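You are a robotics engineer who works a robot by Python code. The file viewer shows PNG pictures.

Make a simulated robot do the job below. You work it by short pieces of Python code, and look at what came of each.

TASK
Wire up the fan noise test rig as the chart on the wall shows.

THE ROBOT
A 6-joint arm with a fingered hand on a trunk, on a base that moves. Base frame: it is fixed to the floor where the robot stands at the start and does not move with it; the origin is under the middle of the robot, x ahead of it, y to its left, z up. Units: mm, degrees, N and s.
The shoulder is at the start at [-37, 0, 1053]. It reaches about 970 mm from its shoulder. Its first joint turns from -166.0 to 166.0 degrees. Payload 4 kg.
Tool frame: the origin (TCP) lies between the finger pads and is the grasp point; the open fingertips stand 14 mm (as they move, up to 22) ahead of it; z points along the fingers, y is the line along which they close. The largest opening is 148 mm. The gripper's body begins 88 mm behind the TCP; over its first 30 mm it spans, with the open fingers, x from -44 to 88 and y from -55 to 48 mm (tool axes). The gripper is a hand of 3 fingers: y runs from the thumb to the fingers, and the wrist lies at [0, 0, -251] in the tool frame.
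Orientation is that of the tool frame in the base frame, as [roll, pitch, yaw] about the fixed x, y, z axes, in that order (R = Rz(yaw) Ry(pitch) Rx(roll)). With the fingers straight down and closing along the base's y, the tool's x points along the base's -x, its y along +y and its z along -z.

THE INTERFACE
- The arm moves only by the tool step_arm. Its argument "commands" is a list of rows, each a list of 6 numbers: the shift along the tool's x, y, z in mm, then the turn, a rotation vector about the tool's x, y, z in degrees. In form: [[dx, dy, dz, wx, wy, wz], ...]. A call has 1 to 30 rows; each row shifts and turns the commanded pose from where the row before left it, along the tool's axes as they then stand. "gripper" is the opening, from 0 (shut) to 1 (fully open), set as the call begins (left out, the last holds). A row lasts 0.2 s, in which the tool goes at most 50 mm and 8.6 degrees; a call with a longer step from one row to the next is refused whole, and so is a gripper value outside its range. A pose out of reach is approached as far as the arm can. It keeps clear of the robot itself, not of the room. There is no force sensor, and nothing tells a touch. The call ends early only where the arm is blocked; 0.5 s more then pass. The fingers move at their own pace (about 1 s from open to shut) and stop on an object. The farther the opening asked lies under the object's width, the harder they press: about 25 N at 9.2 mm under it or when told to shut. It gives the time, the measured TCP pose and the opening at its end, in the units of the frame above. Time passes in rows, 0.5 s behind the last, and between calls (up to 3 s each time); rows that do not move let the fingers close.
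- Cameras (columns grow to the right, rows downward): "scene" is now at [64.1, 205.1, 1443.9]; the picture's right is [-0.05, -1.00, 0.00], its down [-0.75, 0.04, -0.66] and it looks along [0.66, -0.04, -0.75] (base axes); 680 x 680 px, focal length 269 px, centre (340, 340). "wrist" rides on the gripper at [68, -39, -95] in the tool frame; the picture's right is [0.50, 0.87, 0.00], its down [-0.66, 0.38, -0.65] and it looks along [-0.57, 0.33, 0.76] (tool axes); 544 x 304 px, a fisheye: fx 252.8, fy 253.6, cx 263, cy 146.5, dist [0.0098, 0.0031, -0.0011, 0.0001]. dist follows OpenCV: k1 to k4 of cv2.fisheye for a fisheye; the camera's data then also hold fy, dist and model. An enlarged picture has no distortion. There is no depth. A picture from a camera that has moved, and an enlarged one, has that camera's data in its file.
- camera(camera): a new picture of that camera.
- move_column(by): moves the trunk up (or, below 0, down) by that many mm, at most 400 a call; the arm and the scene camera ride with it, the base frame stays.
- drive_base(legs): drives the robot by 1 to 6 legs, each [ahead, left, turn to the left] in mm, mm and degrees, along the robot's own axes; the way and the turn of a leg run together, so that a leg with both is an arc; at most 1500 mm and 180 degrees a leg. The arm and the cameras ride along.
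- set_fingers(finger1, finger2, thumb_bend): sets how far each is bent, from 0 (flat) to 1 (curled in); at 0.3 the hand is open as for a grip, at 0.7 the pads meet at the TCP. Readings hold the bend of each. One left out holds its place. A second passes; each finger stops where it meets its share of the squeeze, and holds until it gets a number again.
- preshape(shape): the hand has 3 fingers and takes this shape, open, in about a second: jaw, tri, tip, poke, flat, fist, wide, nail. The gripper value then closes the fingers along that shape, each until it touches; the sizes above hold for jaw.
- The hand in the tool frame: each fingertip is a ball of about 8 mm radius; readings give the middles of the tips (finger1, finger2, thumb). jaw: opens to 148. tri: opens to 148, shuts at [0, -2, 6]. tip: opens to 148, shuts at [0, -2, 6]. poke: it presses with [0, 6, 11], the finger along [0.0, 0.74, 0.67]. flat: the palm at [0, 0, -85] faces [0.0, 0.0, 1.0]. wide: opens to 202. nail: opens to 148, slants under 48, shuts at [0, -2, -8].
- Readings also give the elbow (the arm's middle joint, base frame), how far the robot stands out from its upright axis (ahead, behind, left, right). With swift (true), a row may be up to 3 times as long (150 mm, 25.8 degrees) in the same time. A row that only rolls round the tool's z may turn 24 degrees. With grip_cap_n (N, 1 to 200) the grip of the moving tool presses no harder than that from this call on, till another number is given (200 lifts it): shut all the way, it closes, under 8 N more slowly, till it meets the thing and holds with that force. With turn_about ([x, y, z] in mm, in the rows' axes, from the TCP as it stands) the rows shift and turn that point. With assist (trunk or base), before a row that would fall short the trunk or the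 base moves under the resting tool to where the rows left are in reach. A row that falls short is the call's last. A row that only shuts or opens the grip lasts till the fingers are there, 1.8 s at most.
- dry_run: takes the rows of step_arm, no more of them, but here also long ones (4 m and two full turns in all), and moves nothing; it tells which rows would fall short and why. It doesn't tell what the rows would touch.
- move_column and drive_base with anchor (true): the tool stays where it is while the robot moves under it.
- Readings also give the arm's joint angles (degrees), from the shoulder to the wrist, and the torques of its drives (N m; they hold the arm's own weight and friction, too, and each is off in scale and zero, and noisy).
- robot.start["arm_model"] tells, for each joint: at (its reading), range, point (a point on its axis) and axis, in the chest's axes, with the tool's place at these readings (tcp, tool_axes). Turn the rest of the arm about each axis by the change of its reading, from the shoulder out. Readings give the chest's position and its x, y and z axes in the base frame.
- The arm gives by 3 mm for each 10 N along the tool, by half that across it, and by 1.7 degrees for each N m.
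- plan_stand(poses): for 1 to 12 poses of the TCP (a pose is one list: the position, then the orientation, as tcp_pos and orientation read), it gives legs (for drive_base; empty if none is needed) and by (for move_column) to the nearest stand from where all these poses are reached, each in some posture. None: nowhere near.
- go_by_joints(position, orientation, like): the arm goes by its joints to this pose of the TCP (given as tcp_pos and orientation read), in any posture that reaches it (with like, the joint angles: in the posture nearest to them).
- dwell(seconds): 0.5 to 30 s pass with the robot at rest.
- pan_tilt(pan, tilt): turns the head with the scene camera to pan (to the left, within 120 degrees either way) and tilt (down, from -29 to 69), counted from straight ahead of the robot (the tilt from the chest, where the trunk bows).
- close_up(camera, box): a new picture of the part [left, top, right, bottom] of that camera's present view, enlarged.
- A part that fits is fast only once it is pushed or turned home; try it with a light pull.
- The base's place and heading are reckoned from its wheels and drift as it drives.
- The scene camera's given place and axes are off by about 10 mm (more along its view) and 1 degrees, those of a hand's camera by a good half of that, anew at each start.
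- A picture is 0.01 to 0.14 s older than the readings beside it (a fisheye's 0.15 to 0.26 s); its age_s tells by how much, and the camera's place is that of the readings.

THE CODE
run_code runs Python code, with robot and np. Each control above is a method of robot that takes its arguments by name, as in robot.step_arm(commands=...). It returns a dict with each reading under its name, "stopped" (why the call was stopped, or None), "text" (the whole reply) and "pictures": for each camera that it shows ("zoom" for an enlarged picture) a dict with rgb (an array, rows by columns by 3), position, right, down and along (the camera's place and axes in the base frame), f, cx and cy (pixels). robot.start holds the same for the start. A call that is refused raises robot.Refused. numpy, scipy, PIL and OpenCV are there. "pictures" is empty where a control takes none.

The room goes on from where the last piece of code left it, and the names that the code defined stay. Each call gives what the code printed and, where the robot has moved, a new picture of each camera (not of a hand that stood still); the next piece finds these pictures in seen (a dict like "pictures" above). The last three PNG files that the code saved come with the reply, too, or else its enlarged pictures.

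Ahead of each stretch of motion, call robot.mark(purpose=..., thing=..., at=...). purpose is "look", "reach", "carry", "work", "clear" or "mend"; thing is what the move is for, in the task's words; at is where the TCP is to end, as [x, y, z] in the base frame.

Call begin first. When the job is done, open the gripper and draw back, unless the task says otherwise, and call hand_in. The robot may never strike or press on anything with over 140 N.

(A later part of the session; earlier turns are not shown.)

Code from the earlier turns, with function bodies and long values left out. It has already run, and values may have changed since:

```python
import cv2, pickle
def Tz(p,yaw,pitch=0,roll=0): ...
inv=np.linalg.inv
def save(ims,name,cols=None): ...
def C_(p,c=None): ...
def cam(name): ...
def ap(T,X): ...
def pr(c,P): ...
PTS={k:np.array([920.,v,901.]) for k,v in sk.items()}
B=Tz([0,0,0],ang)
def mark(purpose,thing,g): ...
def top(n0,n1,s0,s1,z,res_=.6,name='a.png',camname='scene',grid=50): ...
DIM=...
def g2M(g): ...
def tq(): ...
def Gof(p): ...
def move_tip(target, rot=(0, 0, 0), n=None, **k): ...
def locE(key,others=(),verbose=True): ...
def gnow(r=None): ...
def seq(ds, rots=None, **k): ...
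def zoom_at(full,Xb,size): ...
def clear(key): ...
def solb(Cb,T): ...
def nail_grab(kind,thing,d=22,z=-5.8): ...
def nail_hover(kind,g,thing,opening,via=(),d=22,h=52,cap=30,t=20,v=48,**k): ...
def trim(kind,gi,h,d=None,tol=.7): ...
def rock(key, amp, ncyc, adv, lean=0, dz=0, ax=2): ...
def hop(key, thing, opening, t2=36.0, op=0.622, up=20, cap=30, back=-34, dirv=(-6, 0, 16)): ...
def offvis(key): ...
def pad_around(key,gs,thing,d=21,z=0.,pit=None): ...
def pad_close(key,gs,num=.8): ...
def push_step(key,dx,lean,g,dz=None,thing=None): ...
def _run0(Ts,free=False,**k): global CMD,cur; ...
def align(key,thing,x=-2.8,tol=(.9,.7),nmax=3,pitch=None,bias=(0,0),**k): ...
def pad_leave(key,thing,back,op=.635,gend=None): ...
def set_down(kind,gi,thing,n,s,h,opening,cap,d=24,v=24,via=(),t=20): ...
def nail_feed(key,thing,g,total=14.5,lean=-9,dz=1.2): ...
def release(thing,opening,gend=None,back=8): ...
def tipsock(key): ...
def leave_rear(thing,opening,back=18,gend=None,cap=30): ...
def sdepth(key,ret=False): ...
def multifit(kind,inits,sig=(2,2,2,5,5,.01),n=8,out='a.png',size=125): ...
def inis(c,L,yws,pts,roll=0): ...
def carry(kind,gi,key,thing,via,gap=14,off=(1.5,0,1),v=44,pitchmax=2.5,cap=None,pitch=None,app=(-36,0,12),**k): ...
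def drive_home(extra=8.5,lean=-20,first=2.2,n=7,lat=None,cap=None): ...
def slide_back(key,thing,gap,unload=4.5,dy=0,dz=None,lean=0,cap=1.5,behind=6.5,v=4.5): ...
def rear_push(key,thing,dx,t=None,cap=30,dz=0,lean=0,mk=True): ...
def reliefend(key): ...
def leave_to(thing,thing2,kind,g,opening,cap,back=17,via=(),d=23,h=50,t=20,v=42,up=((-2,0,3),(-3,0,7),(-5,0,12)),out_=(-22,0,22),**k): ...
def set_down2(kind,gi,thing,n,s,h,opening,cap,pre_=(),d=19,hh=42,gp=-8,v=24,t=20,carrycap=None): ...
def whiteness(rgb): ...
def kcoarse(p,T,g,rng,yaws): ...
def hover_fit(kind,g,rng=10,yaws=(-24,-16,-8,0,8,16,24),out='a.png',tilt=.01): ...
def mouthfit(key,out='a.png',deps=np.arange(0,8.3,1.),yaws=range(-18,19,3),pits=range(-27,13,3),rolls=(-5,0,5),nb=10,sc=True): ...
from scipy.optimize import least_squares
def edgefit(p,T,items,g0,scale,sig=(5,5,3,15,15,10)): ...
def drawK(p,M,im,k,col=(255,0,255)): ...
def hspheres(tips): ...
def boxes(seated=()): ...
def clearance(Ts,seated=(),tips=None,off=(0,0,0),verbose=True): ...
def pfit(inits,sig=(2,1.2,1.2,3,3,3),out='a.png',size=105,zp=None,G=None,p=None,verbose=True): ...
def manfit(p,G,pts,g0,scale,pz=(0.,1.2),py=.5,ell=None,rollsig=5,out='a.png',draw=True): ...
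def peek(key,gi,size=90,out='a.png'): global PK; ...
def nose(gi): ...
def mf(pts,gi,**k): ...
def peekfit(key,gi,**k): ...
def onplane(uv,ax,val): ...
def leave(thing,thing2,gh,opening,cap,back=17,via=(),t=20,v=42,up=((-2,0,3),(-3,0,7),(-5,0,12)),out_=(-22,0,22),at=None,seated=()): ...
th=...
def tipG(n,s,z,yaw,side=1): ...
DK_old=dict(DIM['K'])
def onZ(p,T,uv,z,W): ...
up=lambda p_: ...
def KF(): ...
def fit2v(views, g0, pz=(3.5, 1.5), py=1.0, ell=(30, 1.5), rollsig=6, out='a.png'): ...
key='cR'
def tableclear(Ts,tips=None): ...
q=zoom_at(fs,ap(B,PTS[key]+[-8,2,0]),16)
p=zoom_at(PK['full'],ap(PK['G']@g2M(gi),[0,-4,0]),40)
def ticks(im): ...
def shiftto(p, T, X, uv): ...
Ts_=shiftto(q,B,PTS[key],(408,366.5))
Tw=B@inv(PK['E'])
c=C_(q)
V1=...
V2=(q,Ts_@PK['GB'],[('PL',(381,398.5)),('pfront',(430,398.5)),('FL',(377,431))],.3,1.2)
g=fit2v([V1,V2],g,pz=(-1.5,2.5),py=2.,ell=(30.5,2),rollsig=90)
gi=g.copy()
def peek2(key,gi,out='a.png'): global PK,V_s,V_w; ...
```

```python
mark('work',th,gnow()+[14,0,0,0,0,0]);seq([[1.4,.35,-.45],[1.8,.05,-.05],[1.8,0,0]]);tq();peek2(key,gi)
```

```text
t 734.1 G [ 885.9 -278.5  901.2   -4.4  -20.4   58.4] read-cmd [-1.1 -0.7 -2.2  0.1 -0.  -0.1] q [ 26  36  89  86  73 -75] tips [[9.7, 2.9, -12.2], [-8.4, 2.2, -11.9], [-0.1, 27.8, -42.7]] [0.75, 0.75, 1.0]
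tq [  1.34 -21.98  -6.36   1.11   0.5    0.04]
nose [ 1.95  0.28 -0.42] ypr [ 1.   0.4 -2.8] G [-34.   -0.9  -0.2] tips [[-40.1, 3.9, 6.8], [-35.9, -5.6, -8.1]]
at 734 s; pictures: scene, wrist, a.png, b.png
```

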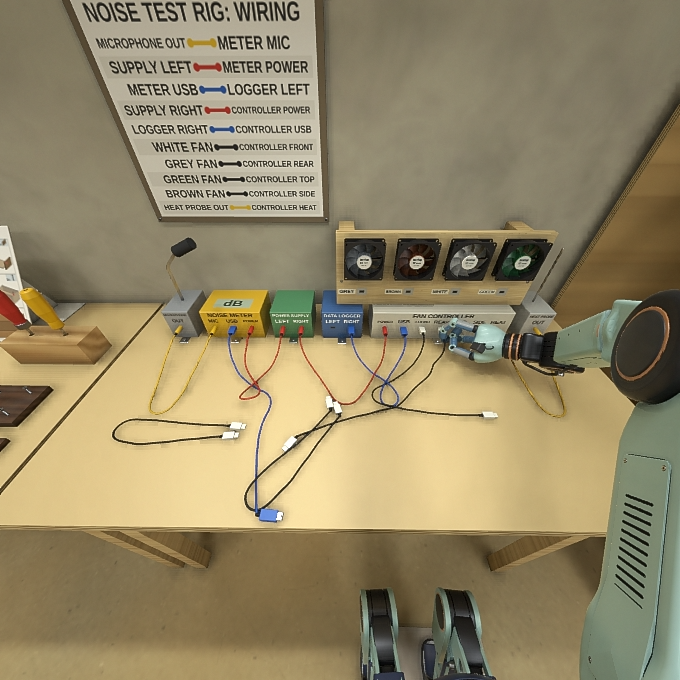

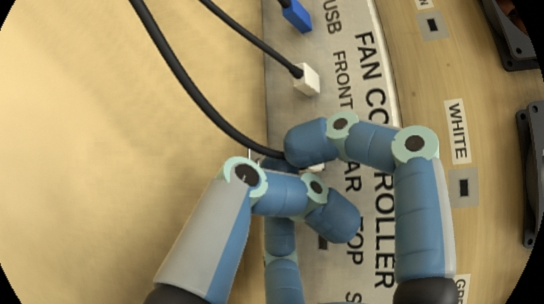

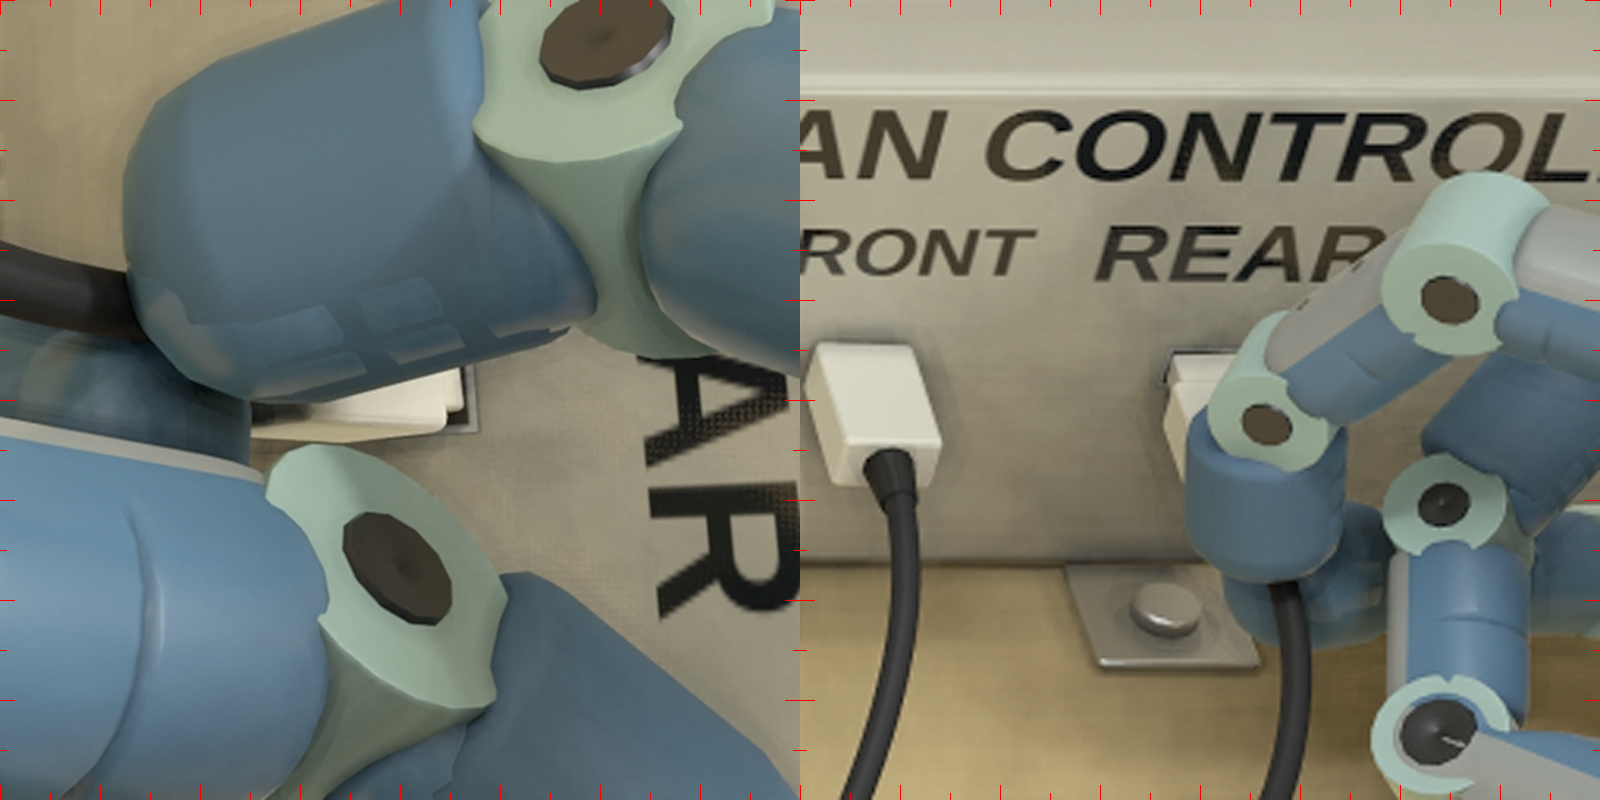

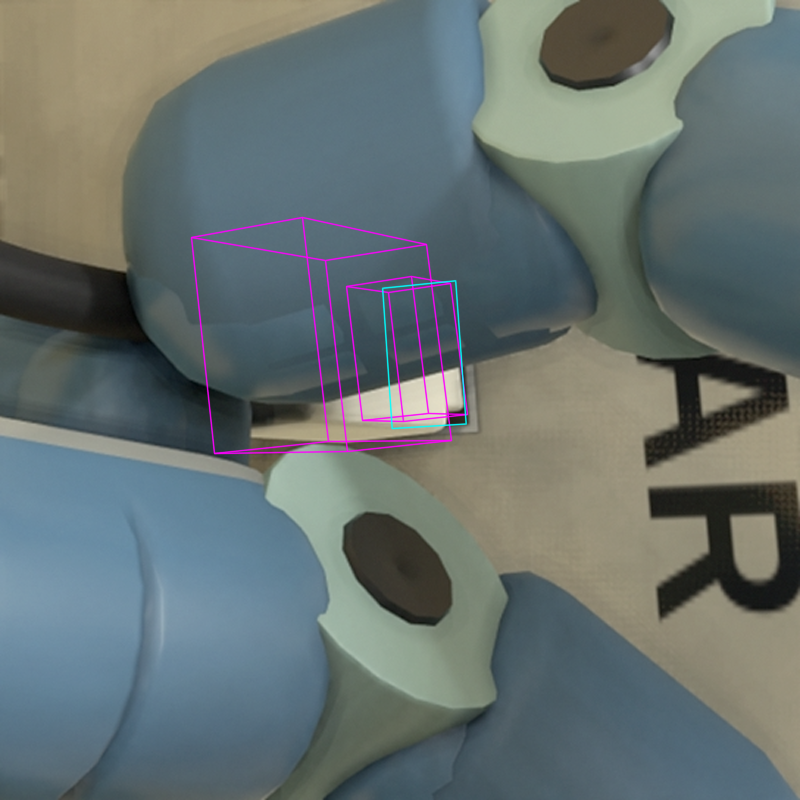

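```python
seq([[-.8,-.5,0],[0,-.4,0],[1.2,0,0],[1.6,0,0]]);tq();peek2(key,gi)
```

```text
t 735.4 G [ 887.9 -279.4  901.2   -4.4  -20.4   58.4] read-cmd [-1.6 -0.1 -0.6  0.1 -0.  -0.1] q [ 26  36  89  86  73 -75] tips [[8.9, 2.2, -12.4], [-9.2, 1.2, -12.4], [-0.1, 27.8, -42.7]] [0.76, 0.76, 1.0]
tq [  1.59 -21.59  -7.28   1.2    0.47   0.11]
nose [ 3.35 -0.03  0.02] ypr [ 1.   0.3 -2.8] G [-32.6  -1.2   0.2] tips [[-39.2, 3.2, 6.3], [-35.3, -6.4, -8.7]]
at 735 s; pictures: scene, wrist, a.png, b.png
```

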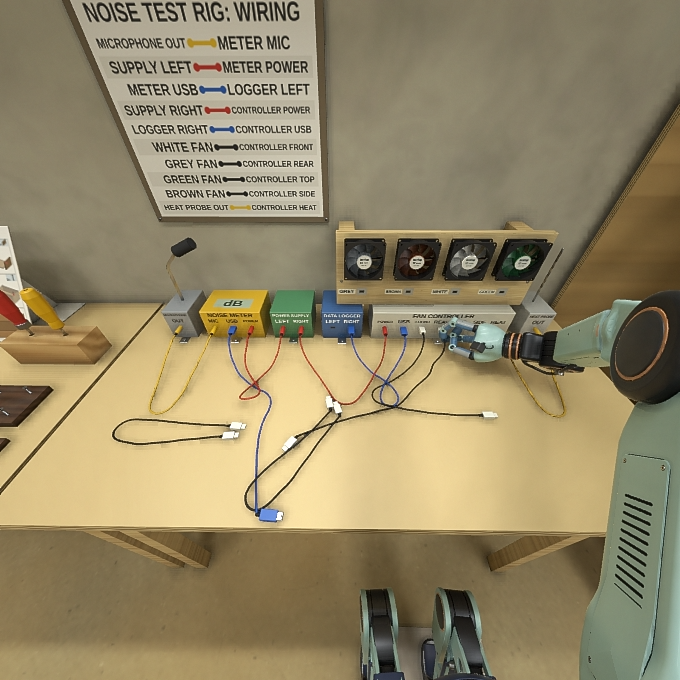

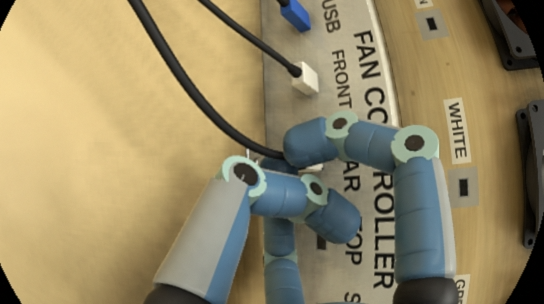

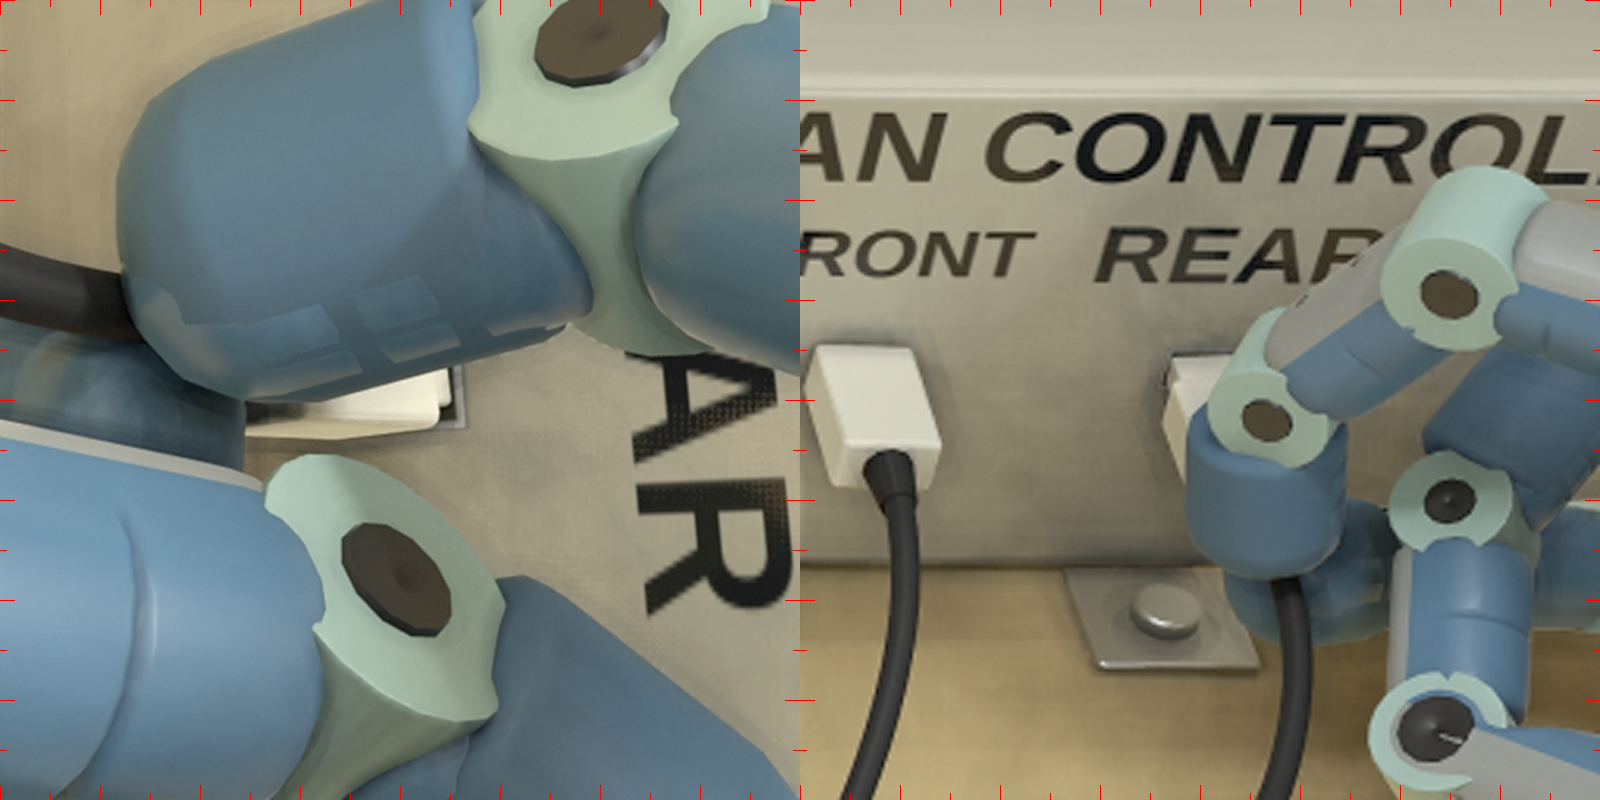

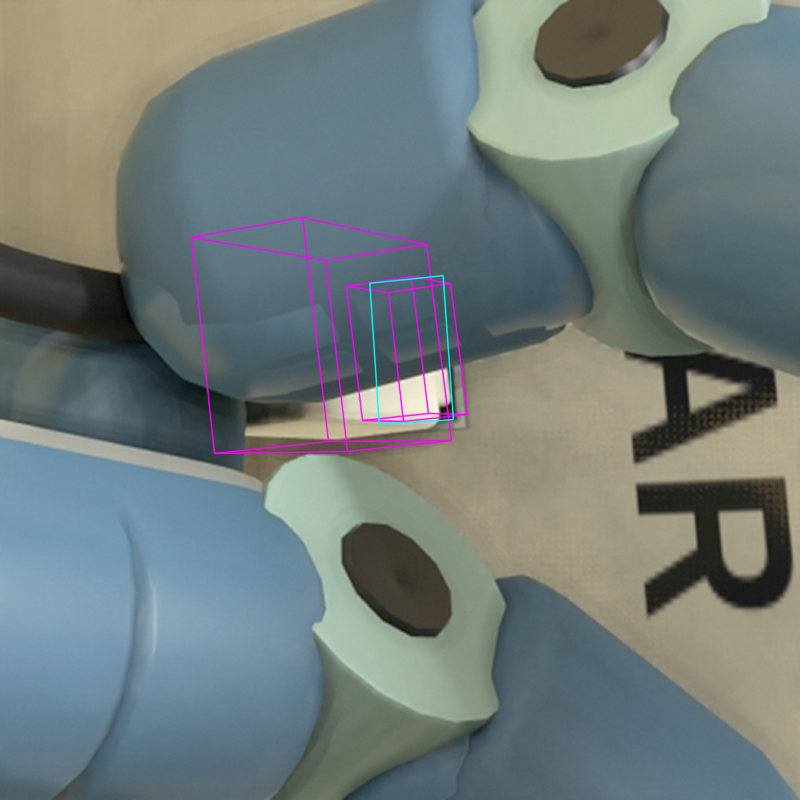

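```python
q=PK['q'];p=PK['p'];Ts_=shiftto(q,B,PTS[key],(407,368.5));Tw=B@inv(PK['E'])
DIM['K']=dict(DK_old)
def crop(im,x,y,s=200):return cv2.resize(im[y-s//2:y+s//2,x-s//2:x+s//2],(800,800),interpolation=cv2.INTER_CUBIC)
def ovl(p,Ms,x,y,s=200,gam=1.):
    im=crop(up(p),x,y,s);D=DIM['K'];c=C_(p);k=800/p['rgb'].shape[0]
    for M,col in Ms:
      for x0,x1,w,h in((-D['L'],0,D['W']/2,D['H']/2),(0,D['Lp'],D['Wp']/2,D['Hp']/2)):
        V=np.array([[a,b,z] for a in(x0,x1) for b in(-w,w) for z in(-h,h)]);u=(pr(c,ap(M,V))*k-[x-s//2,y-s//2])*800/s
        for i in range(8):
            for j in range(i):
                if bin(i^j).count('1')==1:cv2.line(im,tuple(int(v) for v in u[i]),tuple(int(v) for v in u[j]),col,1,cv2.LINE_AA)
    return im
Pm=Tz(PTS[key]+[-7.6,.4,0],0)
save([ovl(q,[(Ts_@Pm,(255,0,255))],420,420),ovl(q,[(Ts_@Tz(PTS['cF'],0),(255,0,255))],100,420),ovl(p,[(Tw@Pm,(255,0,255))],360,380,260),crop(up(p),430,400,100)],'a.png',cols=2)
```

```text
shift [1.08 0.48]
at 735 s; pictures: a.png
```

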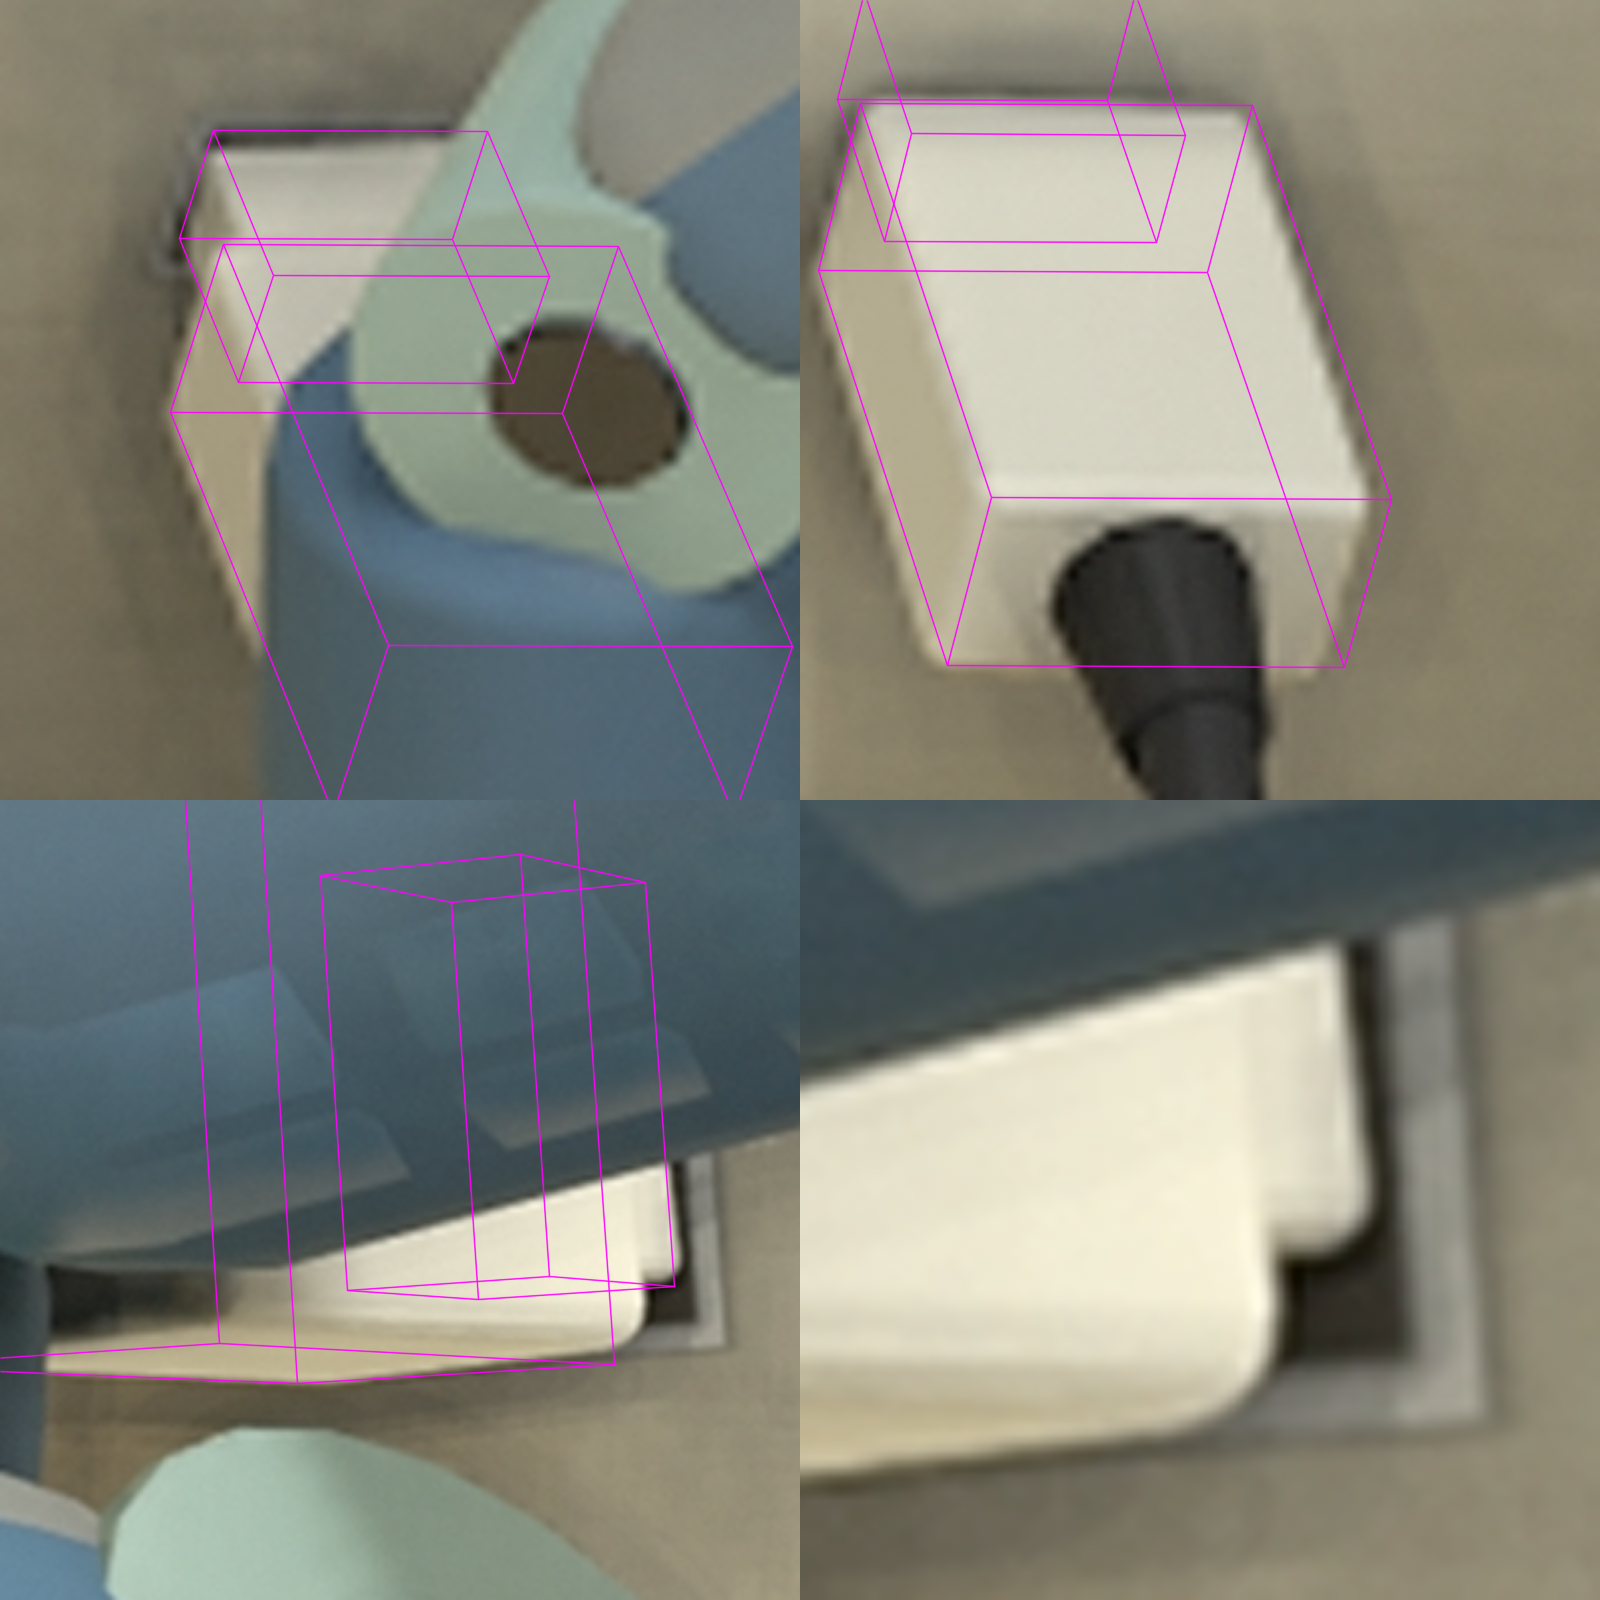

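```python
seq([[1.2,-.3,0],[1.9,0,0],[1.9,0,0]],[(2,0,0),(1.5,0,0),(0,0,0)],grip_cap_n=30);tq();peek2(key,gi)
save([crop(up(PK['p']),380,390,240),crop(up(PK['q']),420,420,200)],'b.png')
```

```text
t 736.5 G [ 892.9 -279.7  901.2   -5.6  -20.1   62.2] read-cmd [-4.   0.4 -0.4  0.1 -0.2 -0.4] q [ 26  38  88  88  75 -74] tips [[8.4, -0.5, -14.3], [-8.9, -1.1, -13.8], [-0.6, 27.1, -41.4]] [0.76, 0.77, 1.0]
tq [  0.79 -22.76  -7.64   1.98   0.11   0.04]
nose [ 7.02 -1.01  1.03] ypr [0.9 0.2 0.5] G [-28.8  -2.1   1.1] tips [[-38.5, 1.2, 6.3], [-34.2, -6.8, -8.5]]
at 737 s; pictures: scene, wrist, a.png, b.png
```

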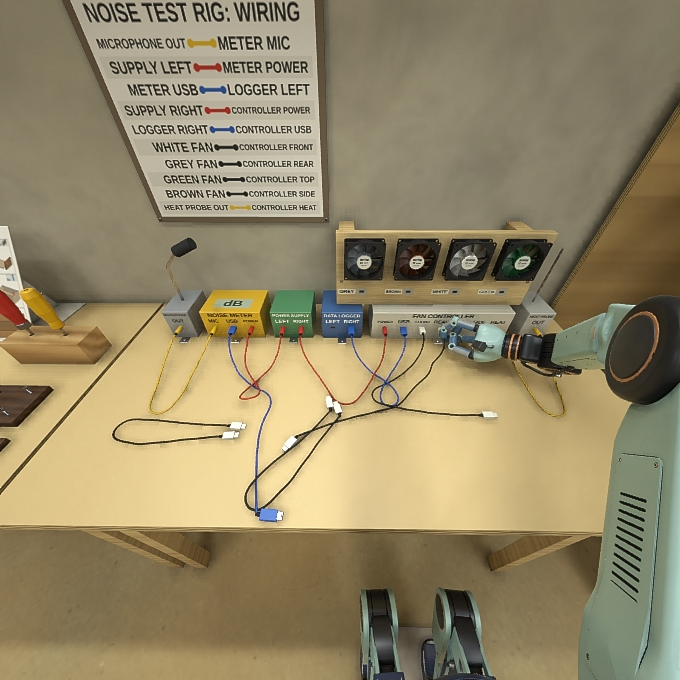

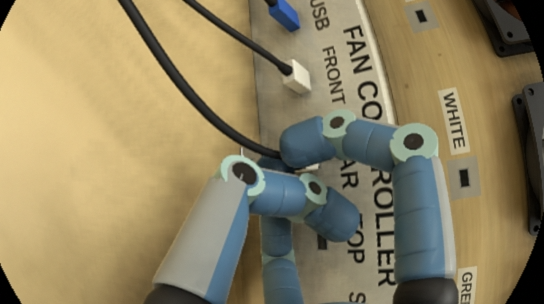

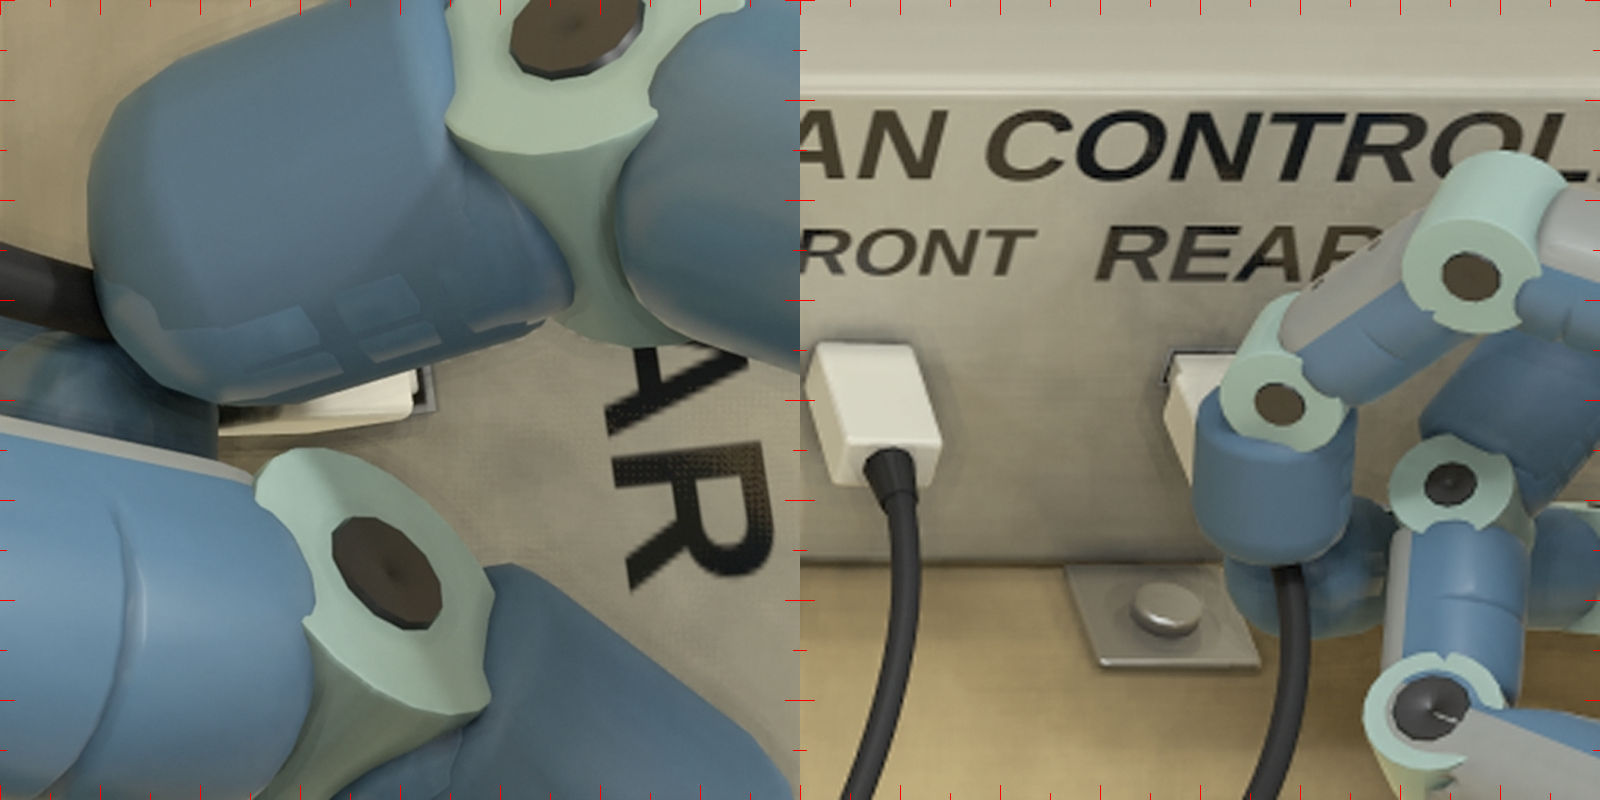

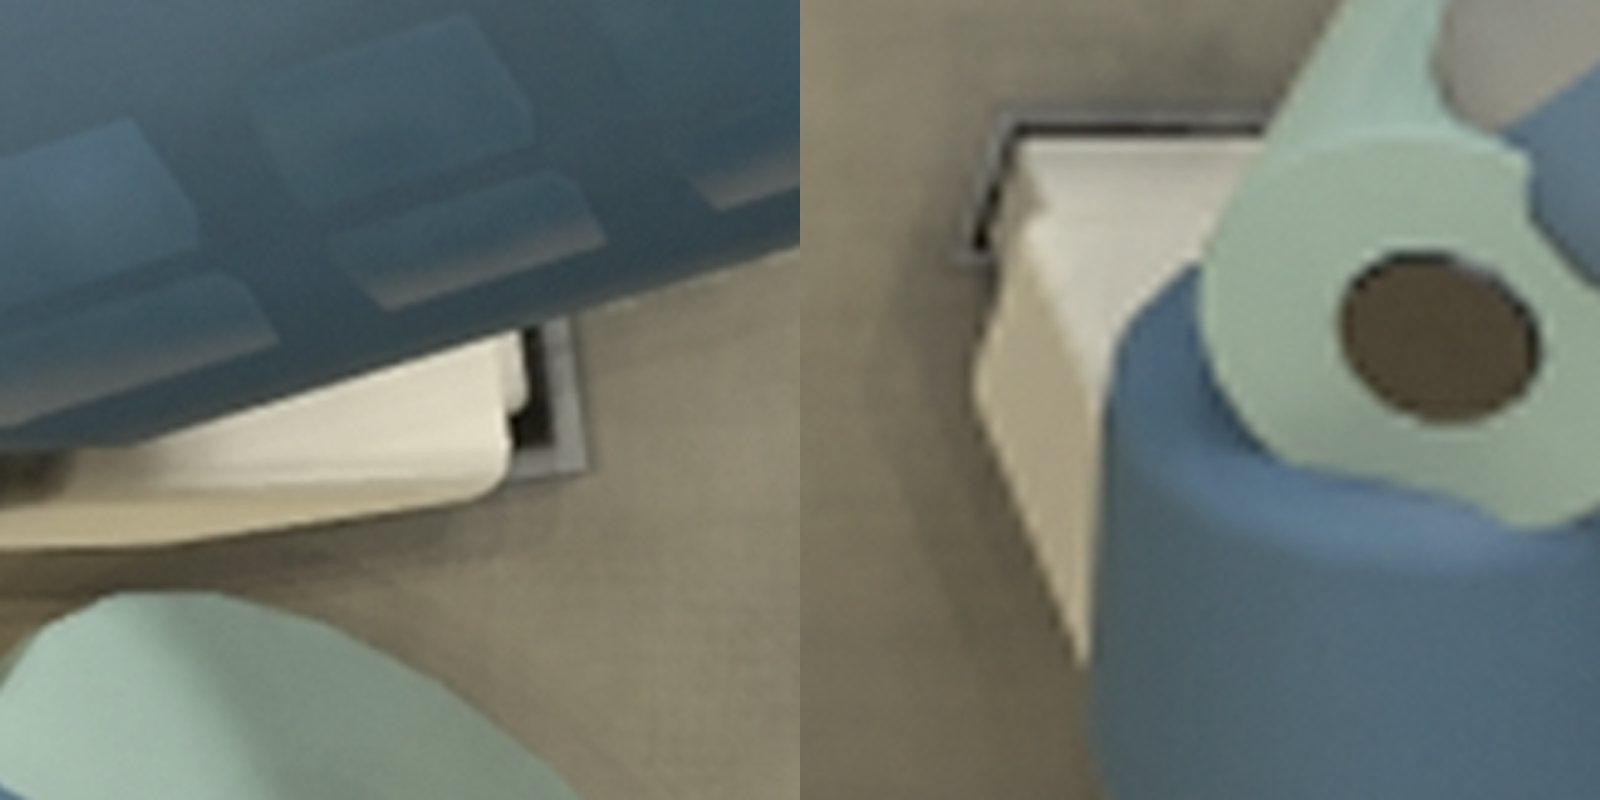

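```python
seq([[1.6,1.,-.2],[2.1,.6,-.1],[2.1,0,0],[2.1,0,0]]);tq();peek2(key,gi);clear(key)
save([crop(up(PK['p']),360,390,240),crop(up(PK['q']),420,400,200)],'b.png')
```

```text
t 737.8 G [ 900.8 -278.1  900.9   -5.6  -20.1   62.2] read-cmd [-1.7 -2.  -0.6 -0.  -0.1 -0.2] q [ 26  39  86  88  75 -73] tips [[9.3, -0.2, -12.6], [-7.5, -2.8, -15.9], [0.7, 28.1, -38.9]] [0.76, 0.78, 1.0]
tq [  0.59 -23.08  -8.29   2.22  -0.07   0.06]
nose [15.52 -0.07  0.15] ypr [0.9 0.2 0.6] G [-20.3  -1.2   0.2] tips [[-29.0, 3.8, 5.7], [-28.6, -6.1, -8.4]]
face clearance 8.0 14 [-18.5 -24.9 -17.1]
at 738 s; pictures: scene, wrist, a.png, b.png
```

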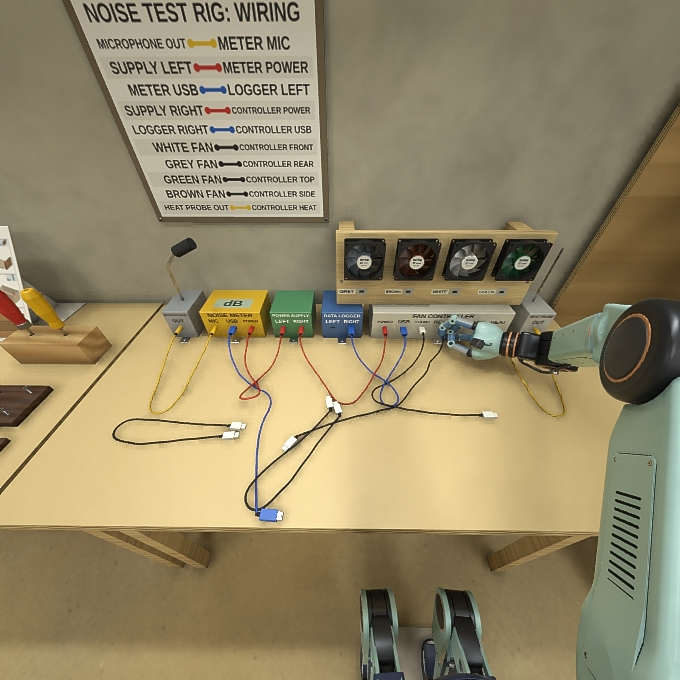

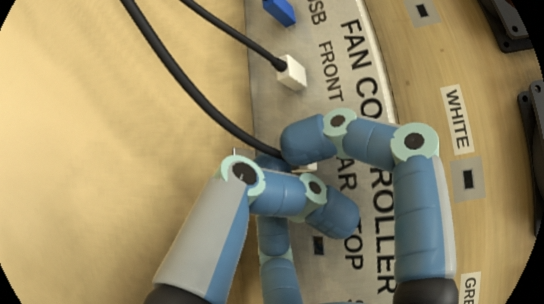

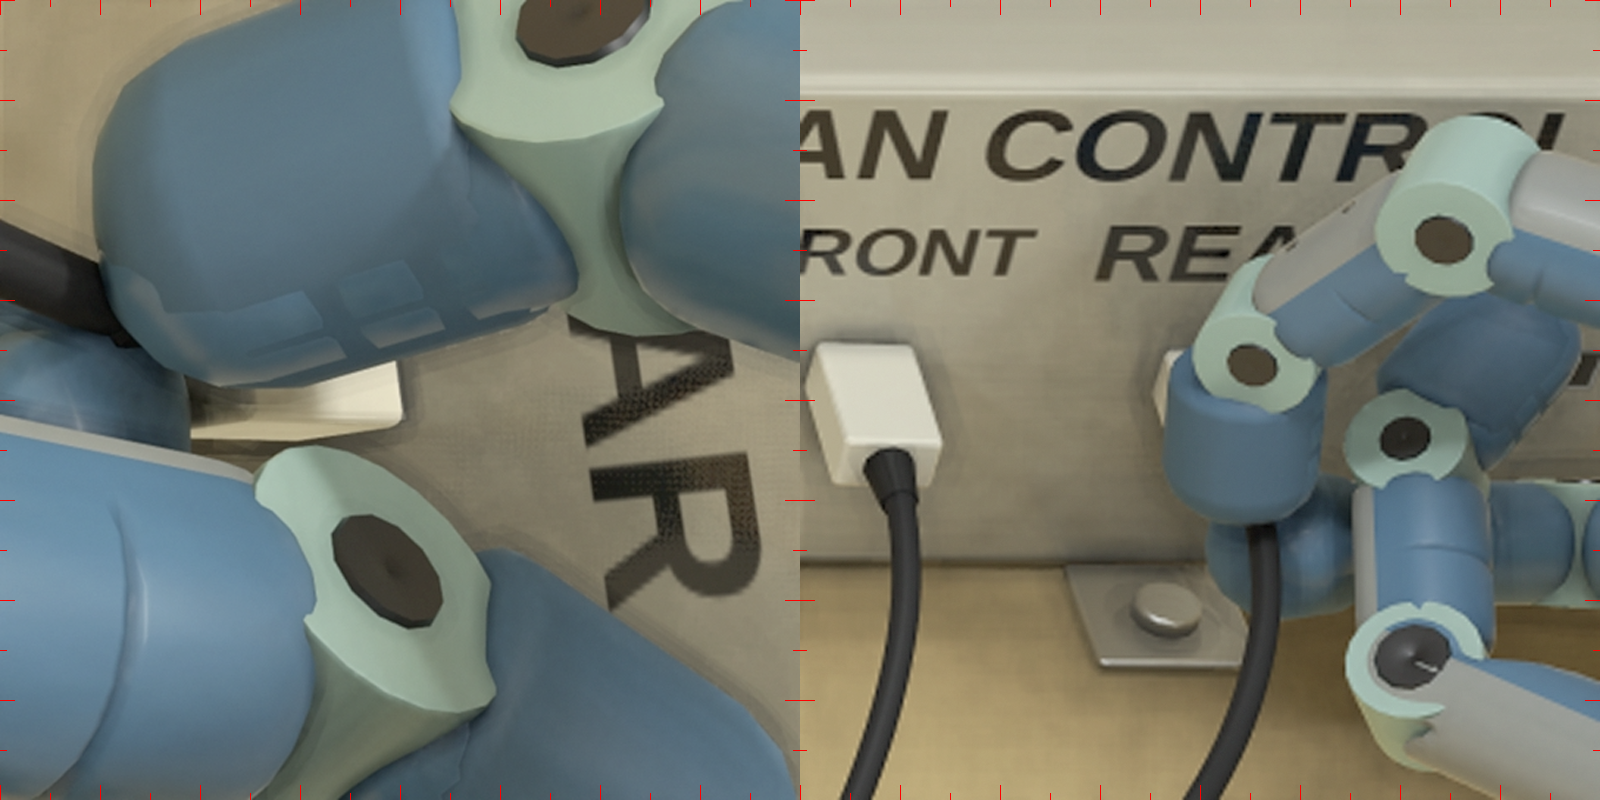

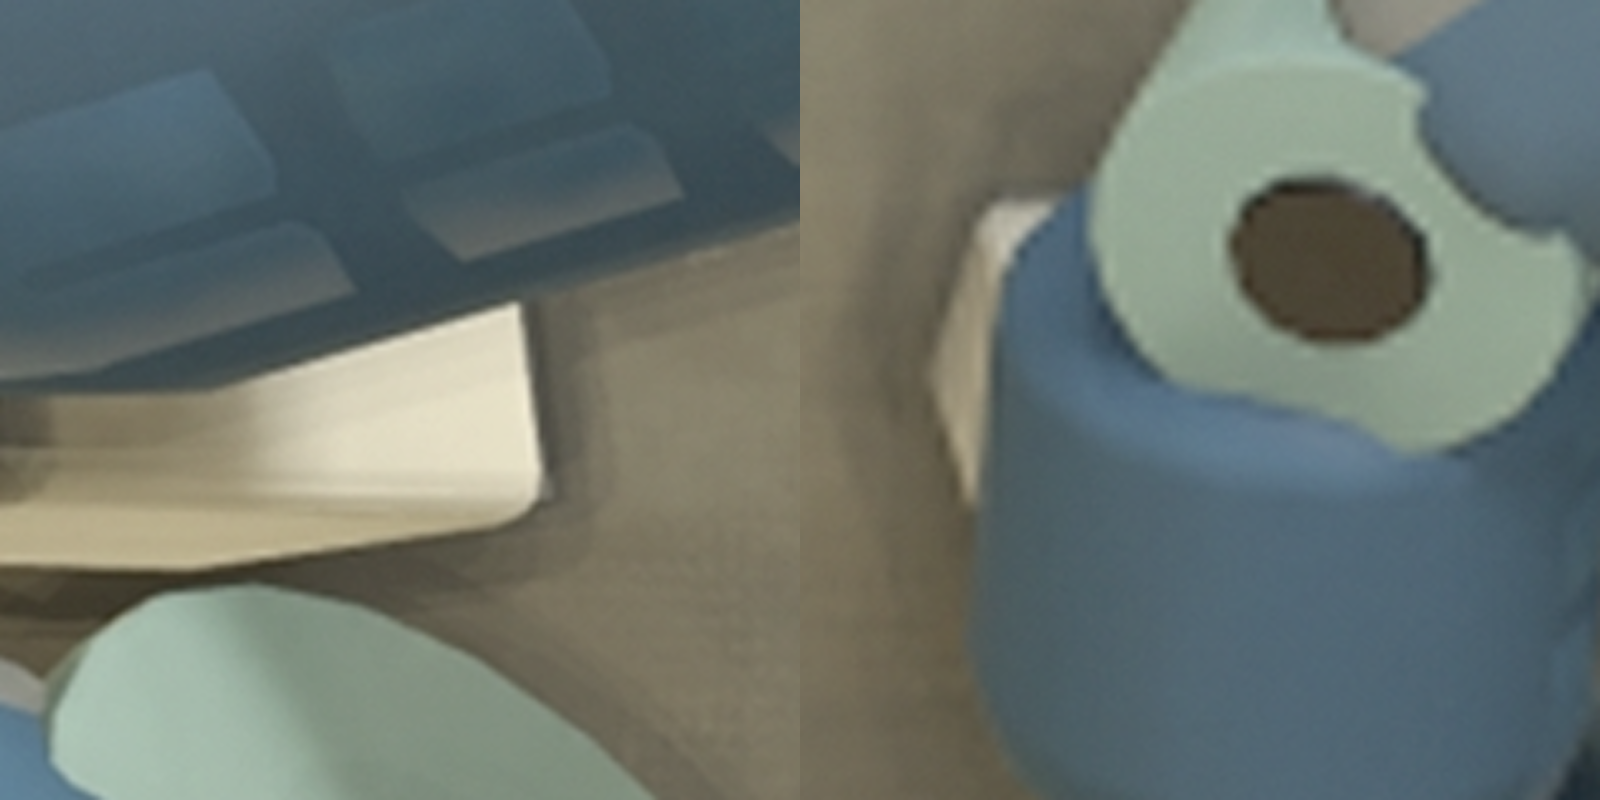

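```python
seq([[1.7,0,0],[1.8,0,0]]);tq();peek2(key,gi);clear(key)
save([crop(up(PK['p']),360,390,240),crop(up(PK['q']),420,400,200)],'b.png')
```

```text
t 738.7 G [ 904.3 -278.1  900.9   -5.6  -20.1   62.2] read-cmd [-4.4 -1.   0.4 -0.  -0.1 -0.2] q [ 26  39  85  88  74 -73] tips [[9.3, -0.2, -12.6], [-7.8, -3.7, -15.0], [0.2, 28.8, -38.4]] [0.76, 0.78, 1.0]
tq [  0.34 -23.38  -9.14   2.69  -0.44   0.04]
nose [16.86 -0.1   0.73] ypr [0.9 0.1 0.6] G [-19.   -1.2   0.8] tips [[-27.7, 3.8, 6.3], [-27.4, -5.2, -8.8]]
face clearance 6.8 14 [-17.3 -24.  -17.5]
at 739 s; pictures: scene, wrist, a.png, b.png
```

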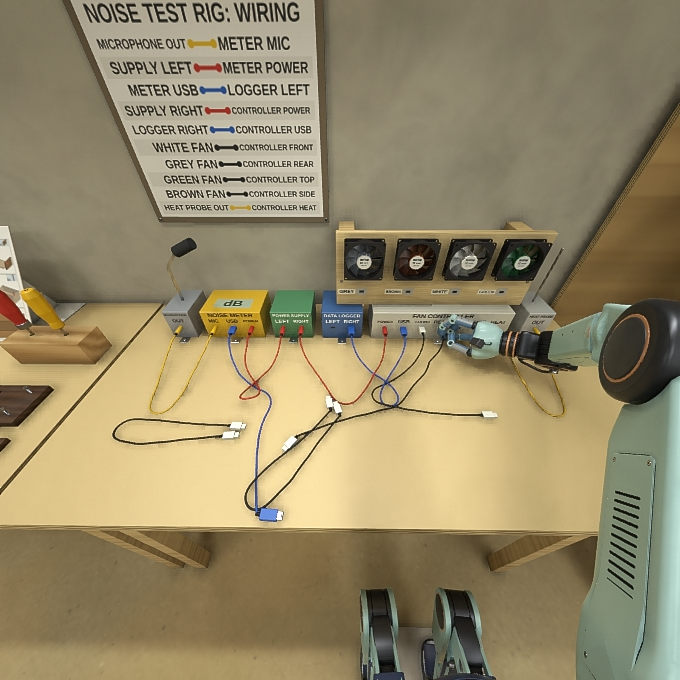

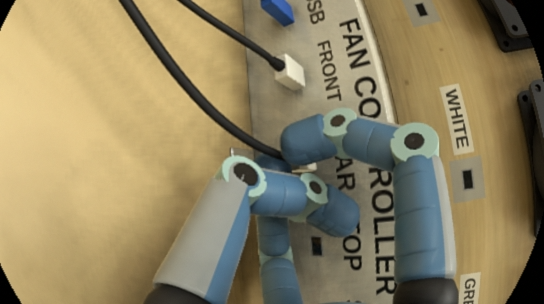

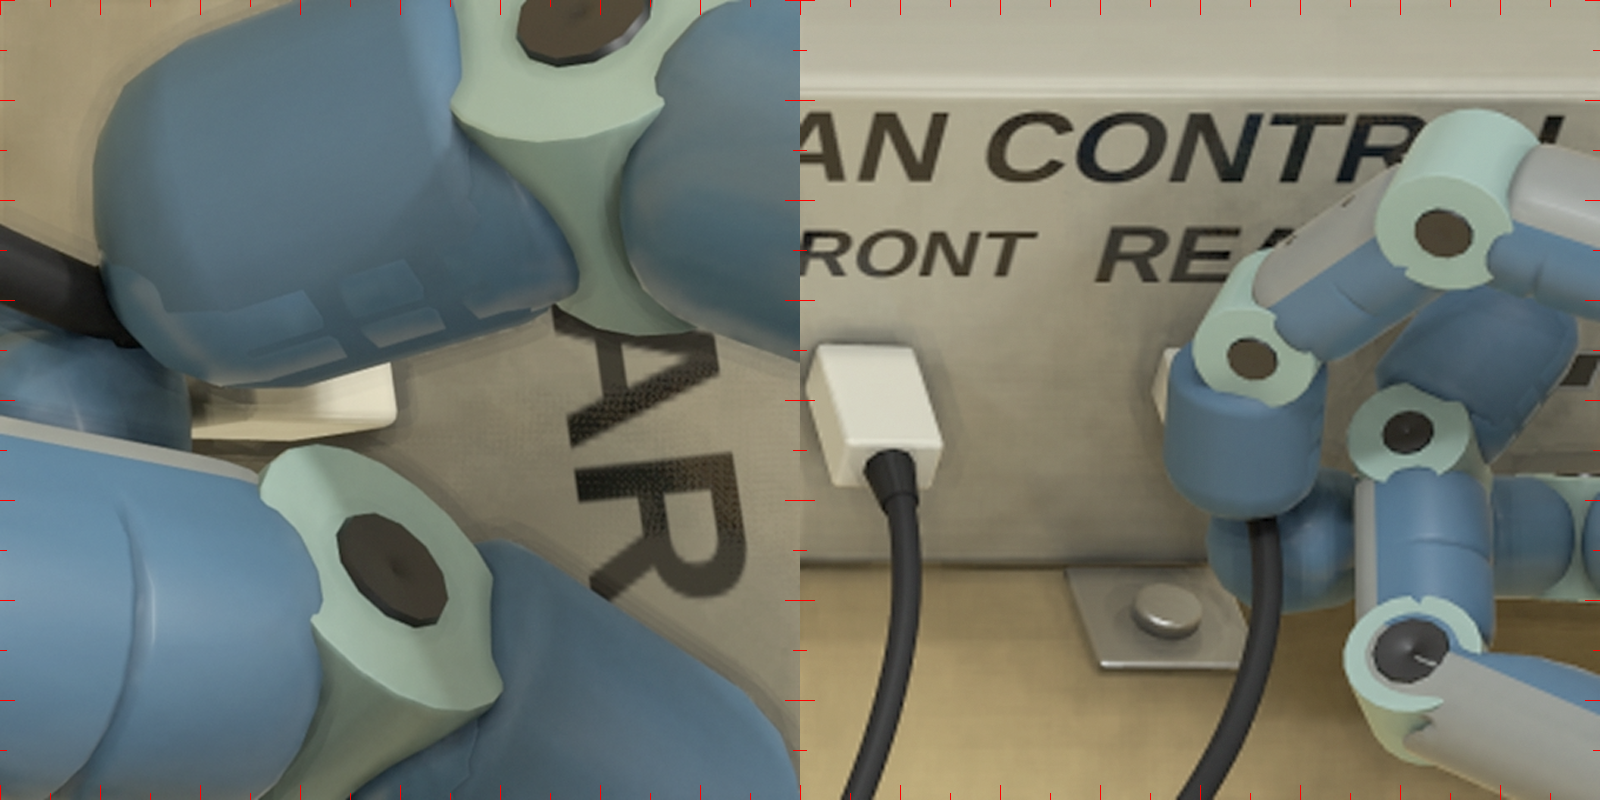

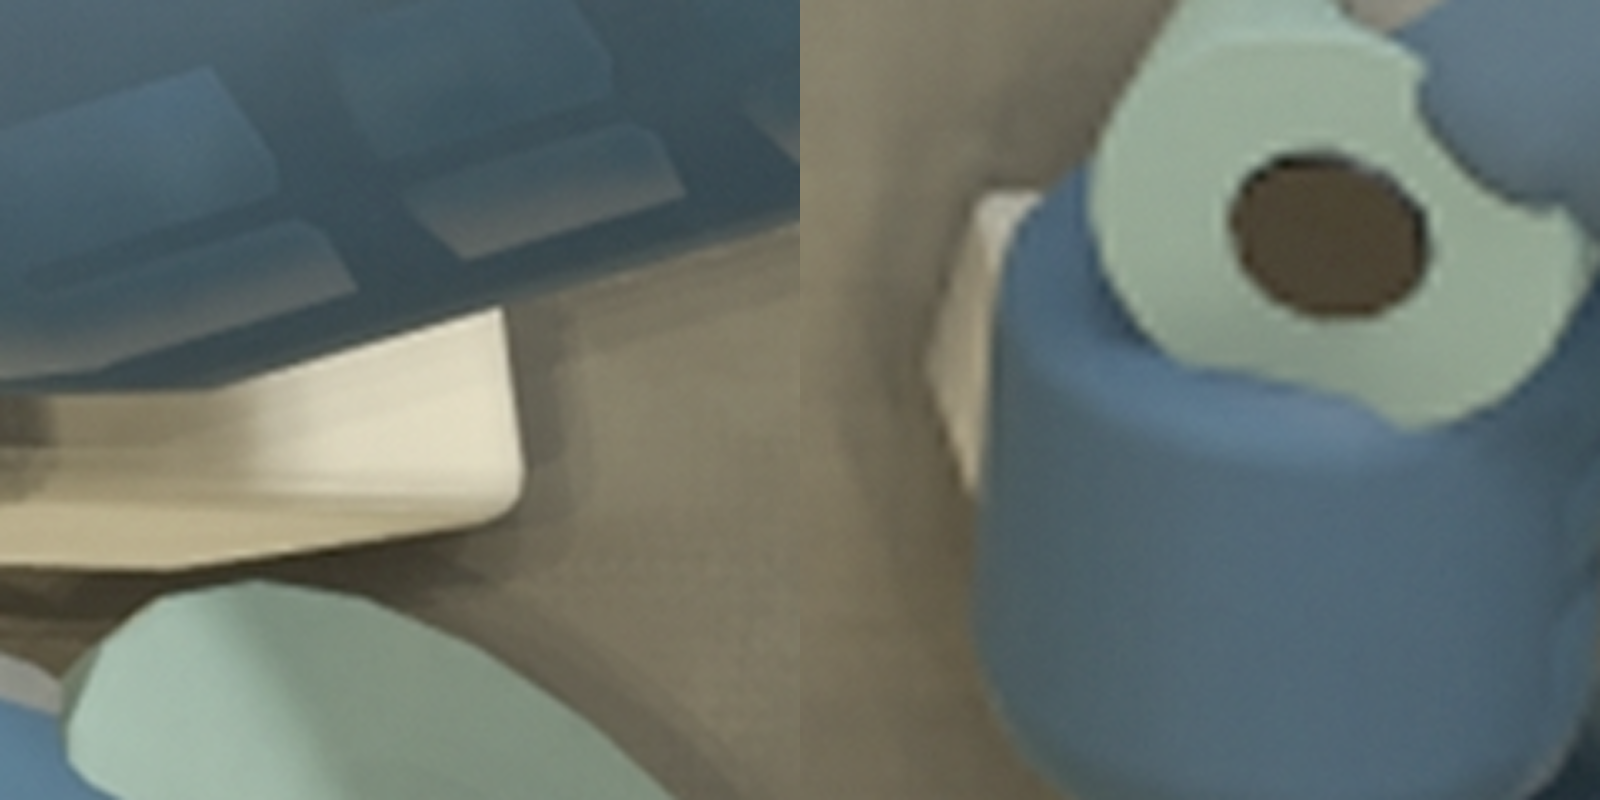

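```python
o=top(470,760,-130,260,865,res_=.33,name='a.png',grid=25)
```

```text
px->n=760-0.33*y, s=260-0.33*x
at 739 s; pictures: a.png
```

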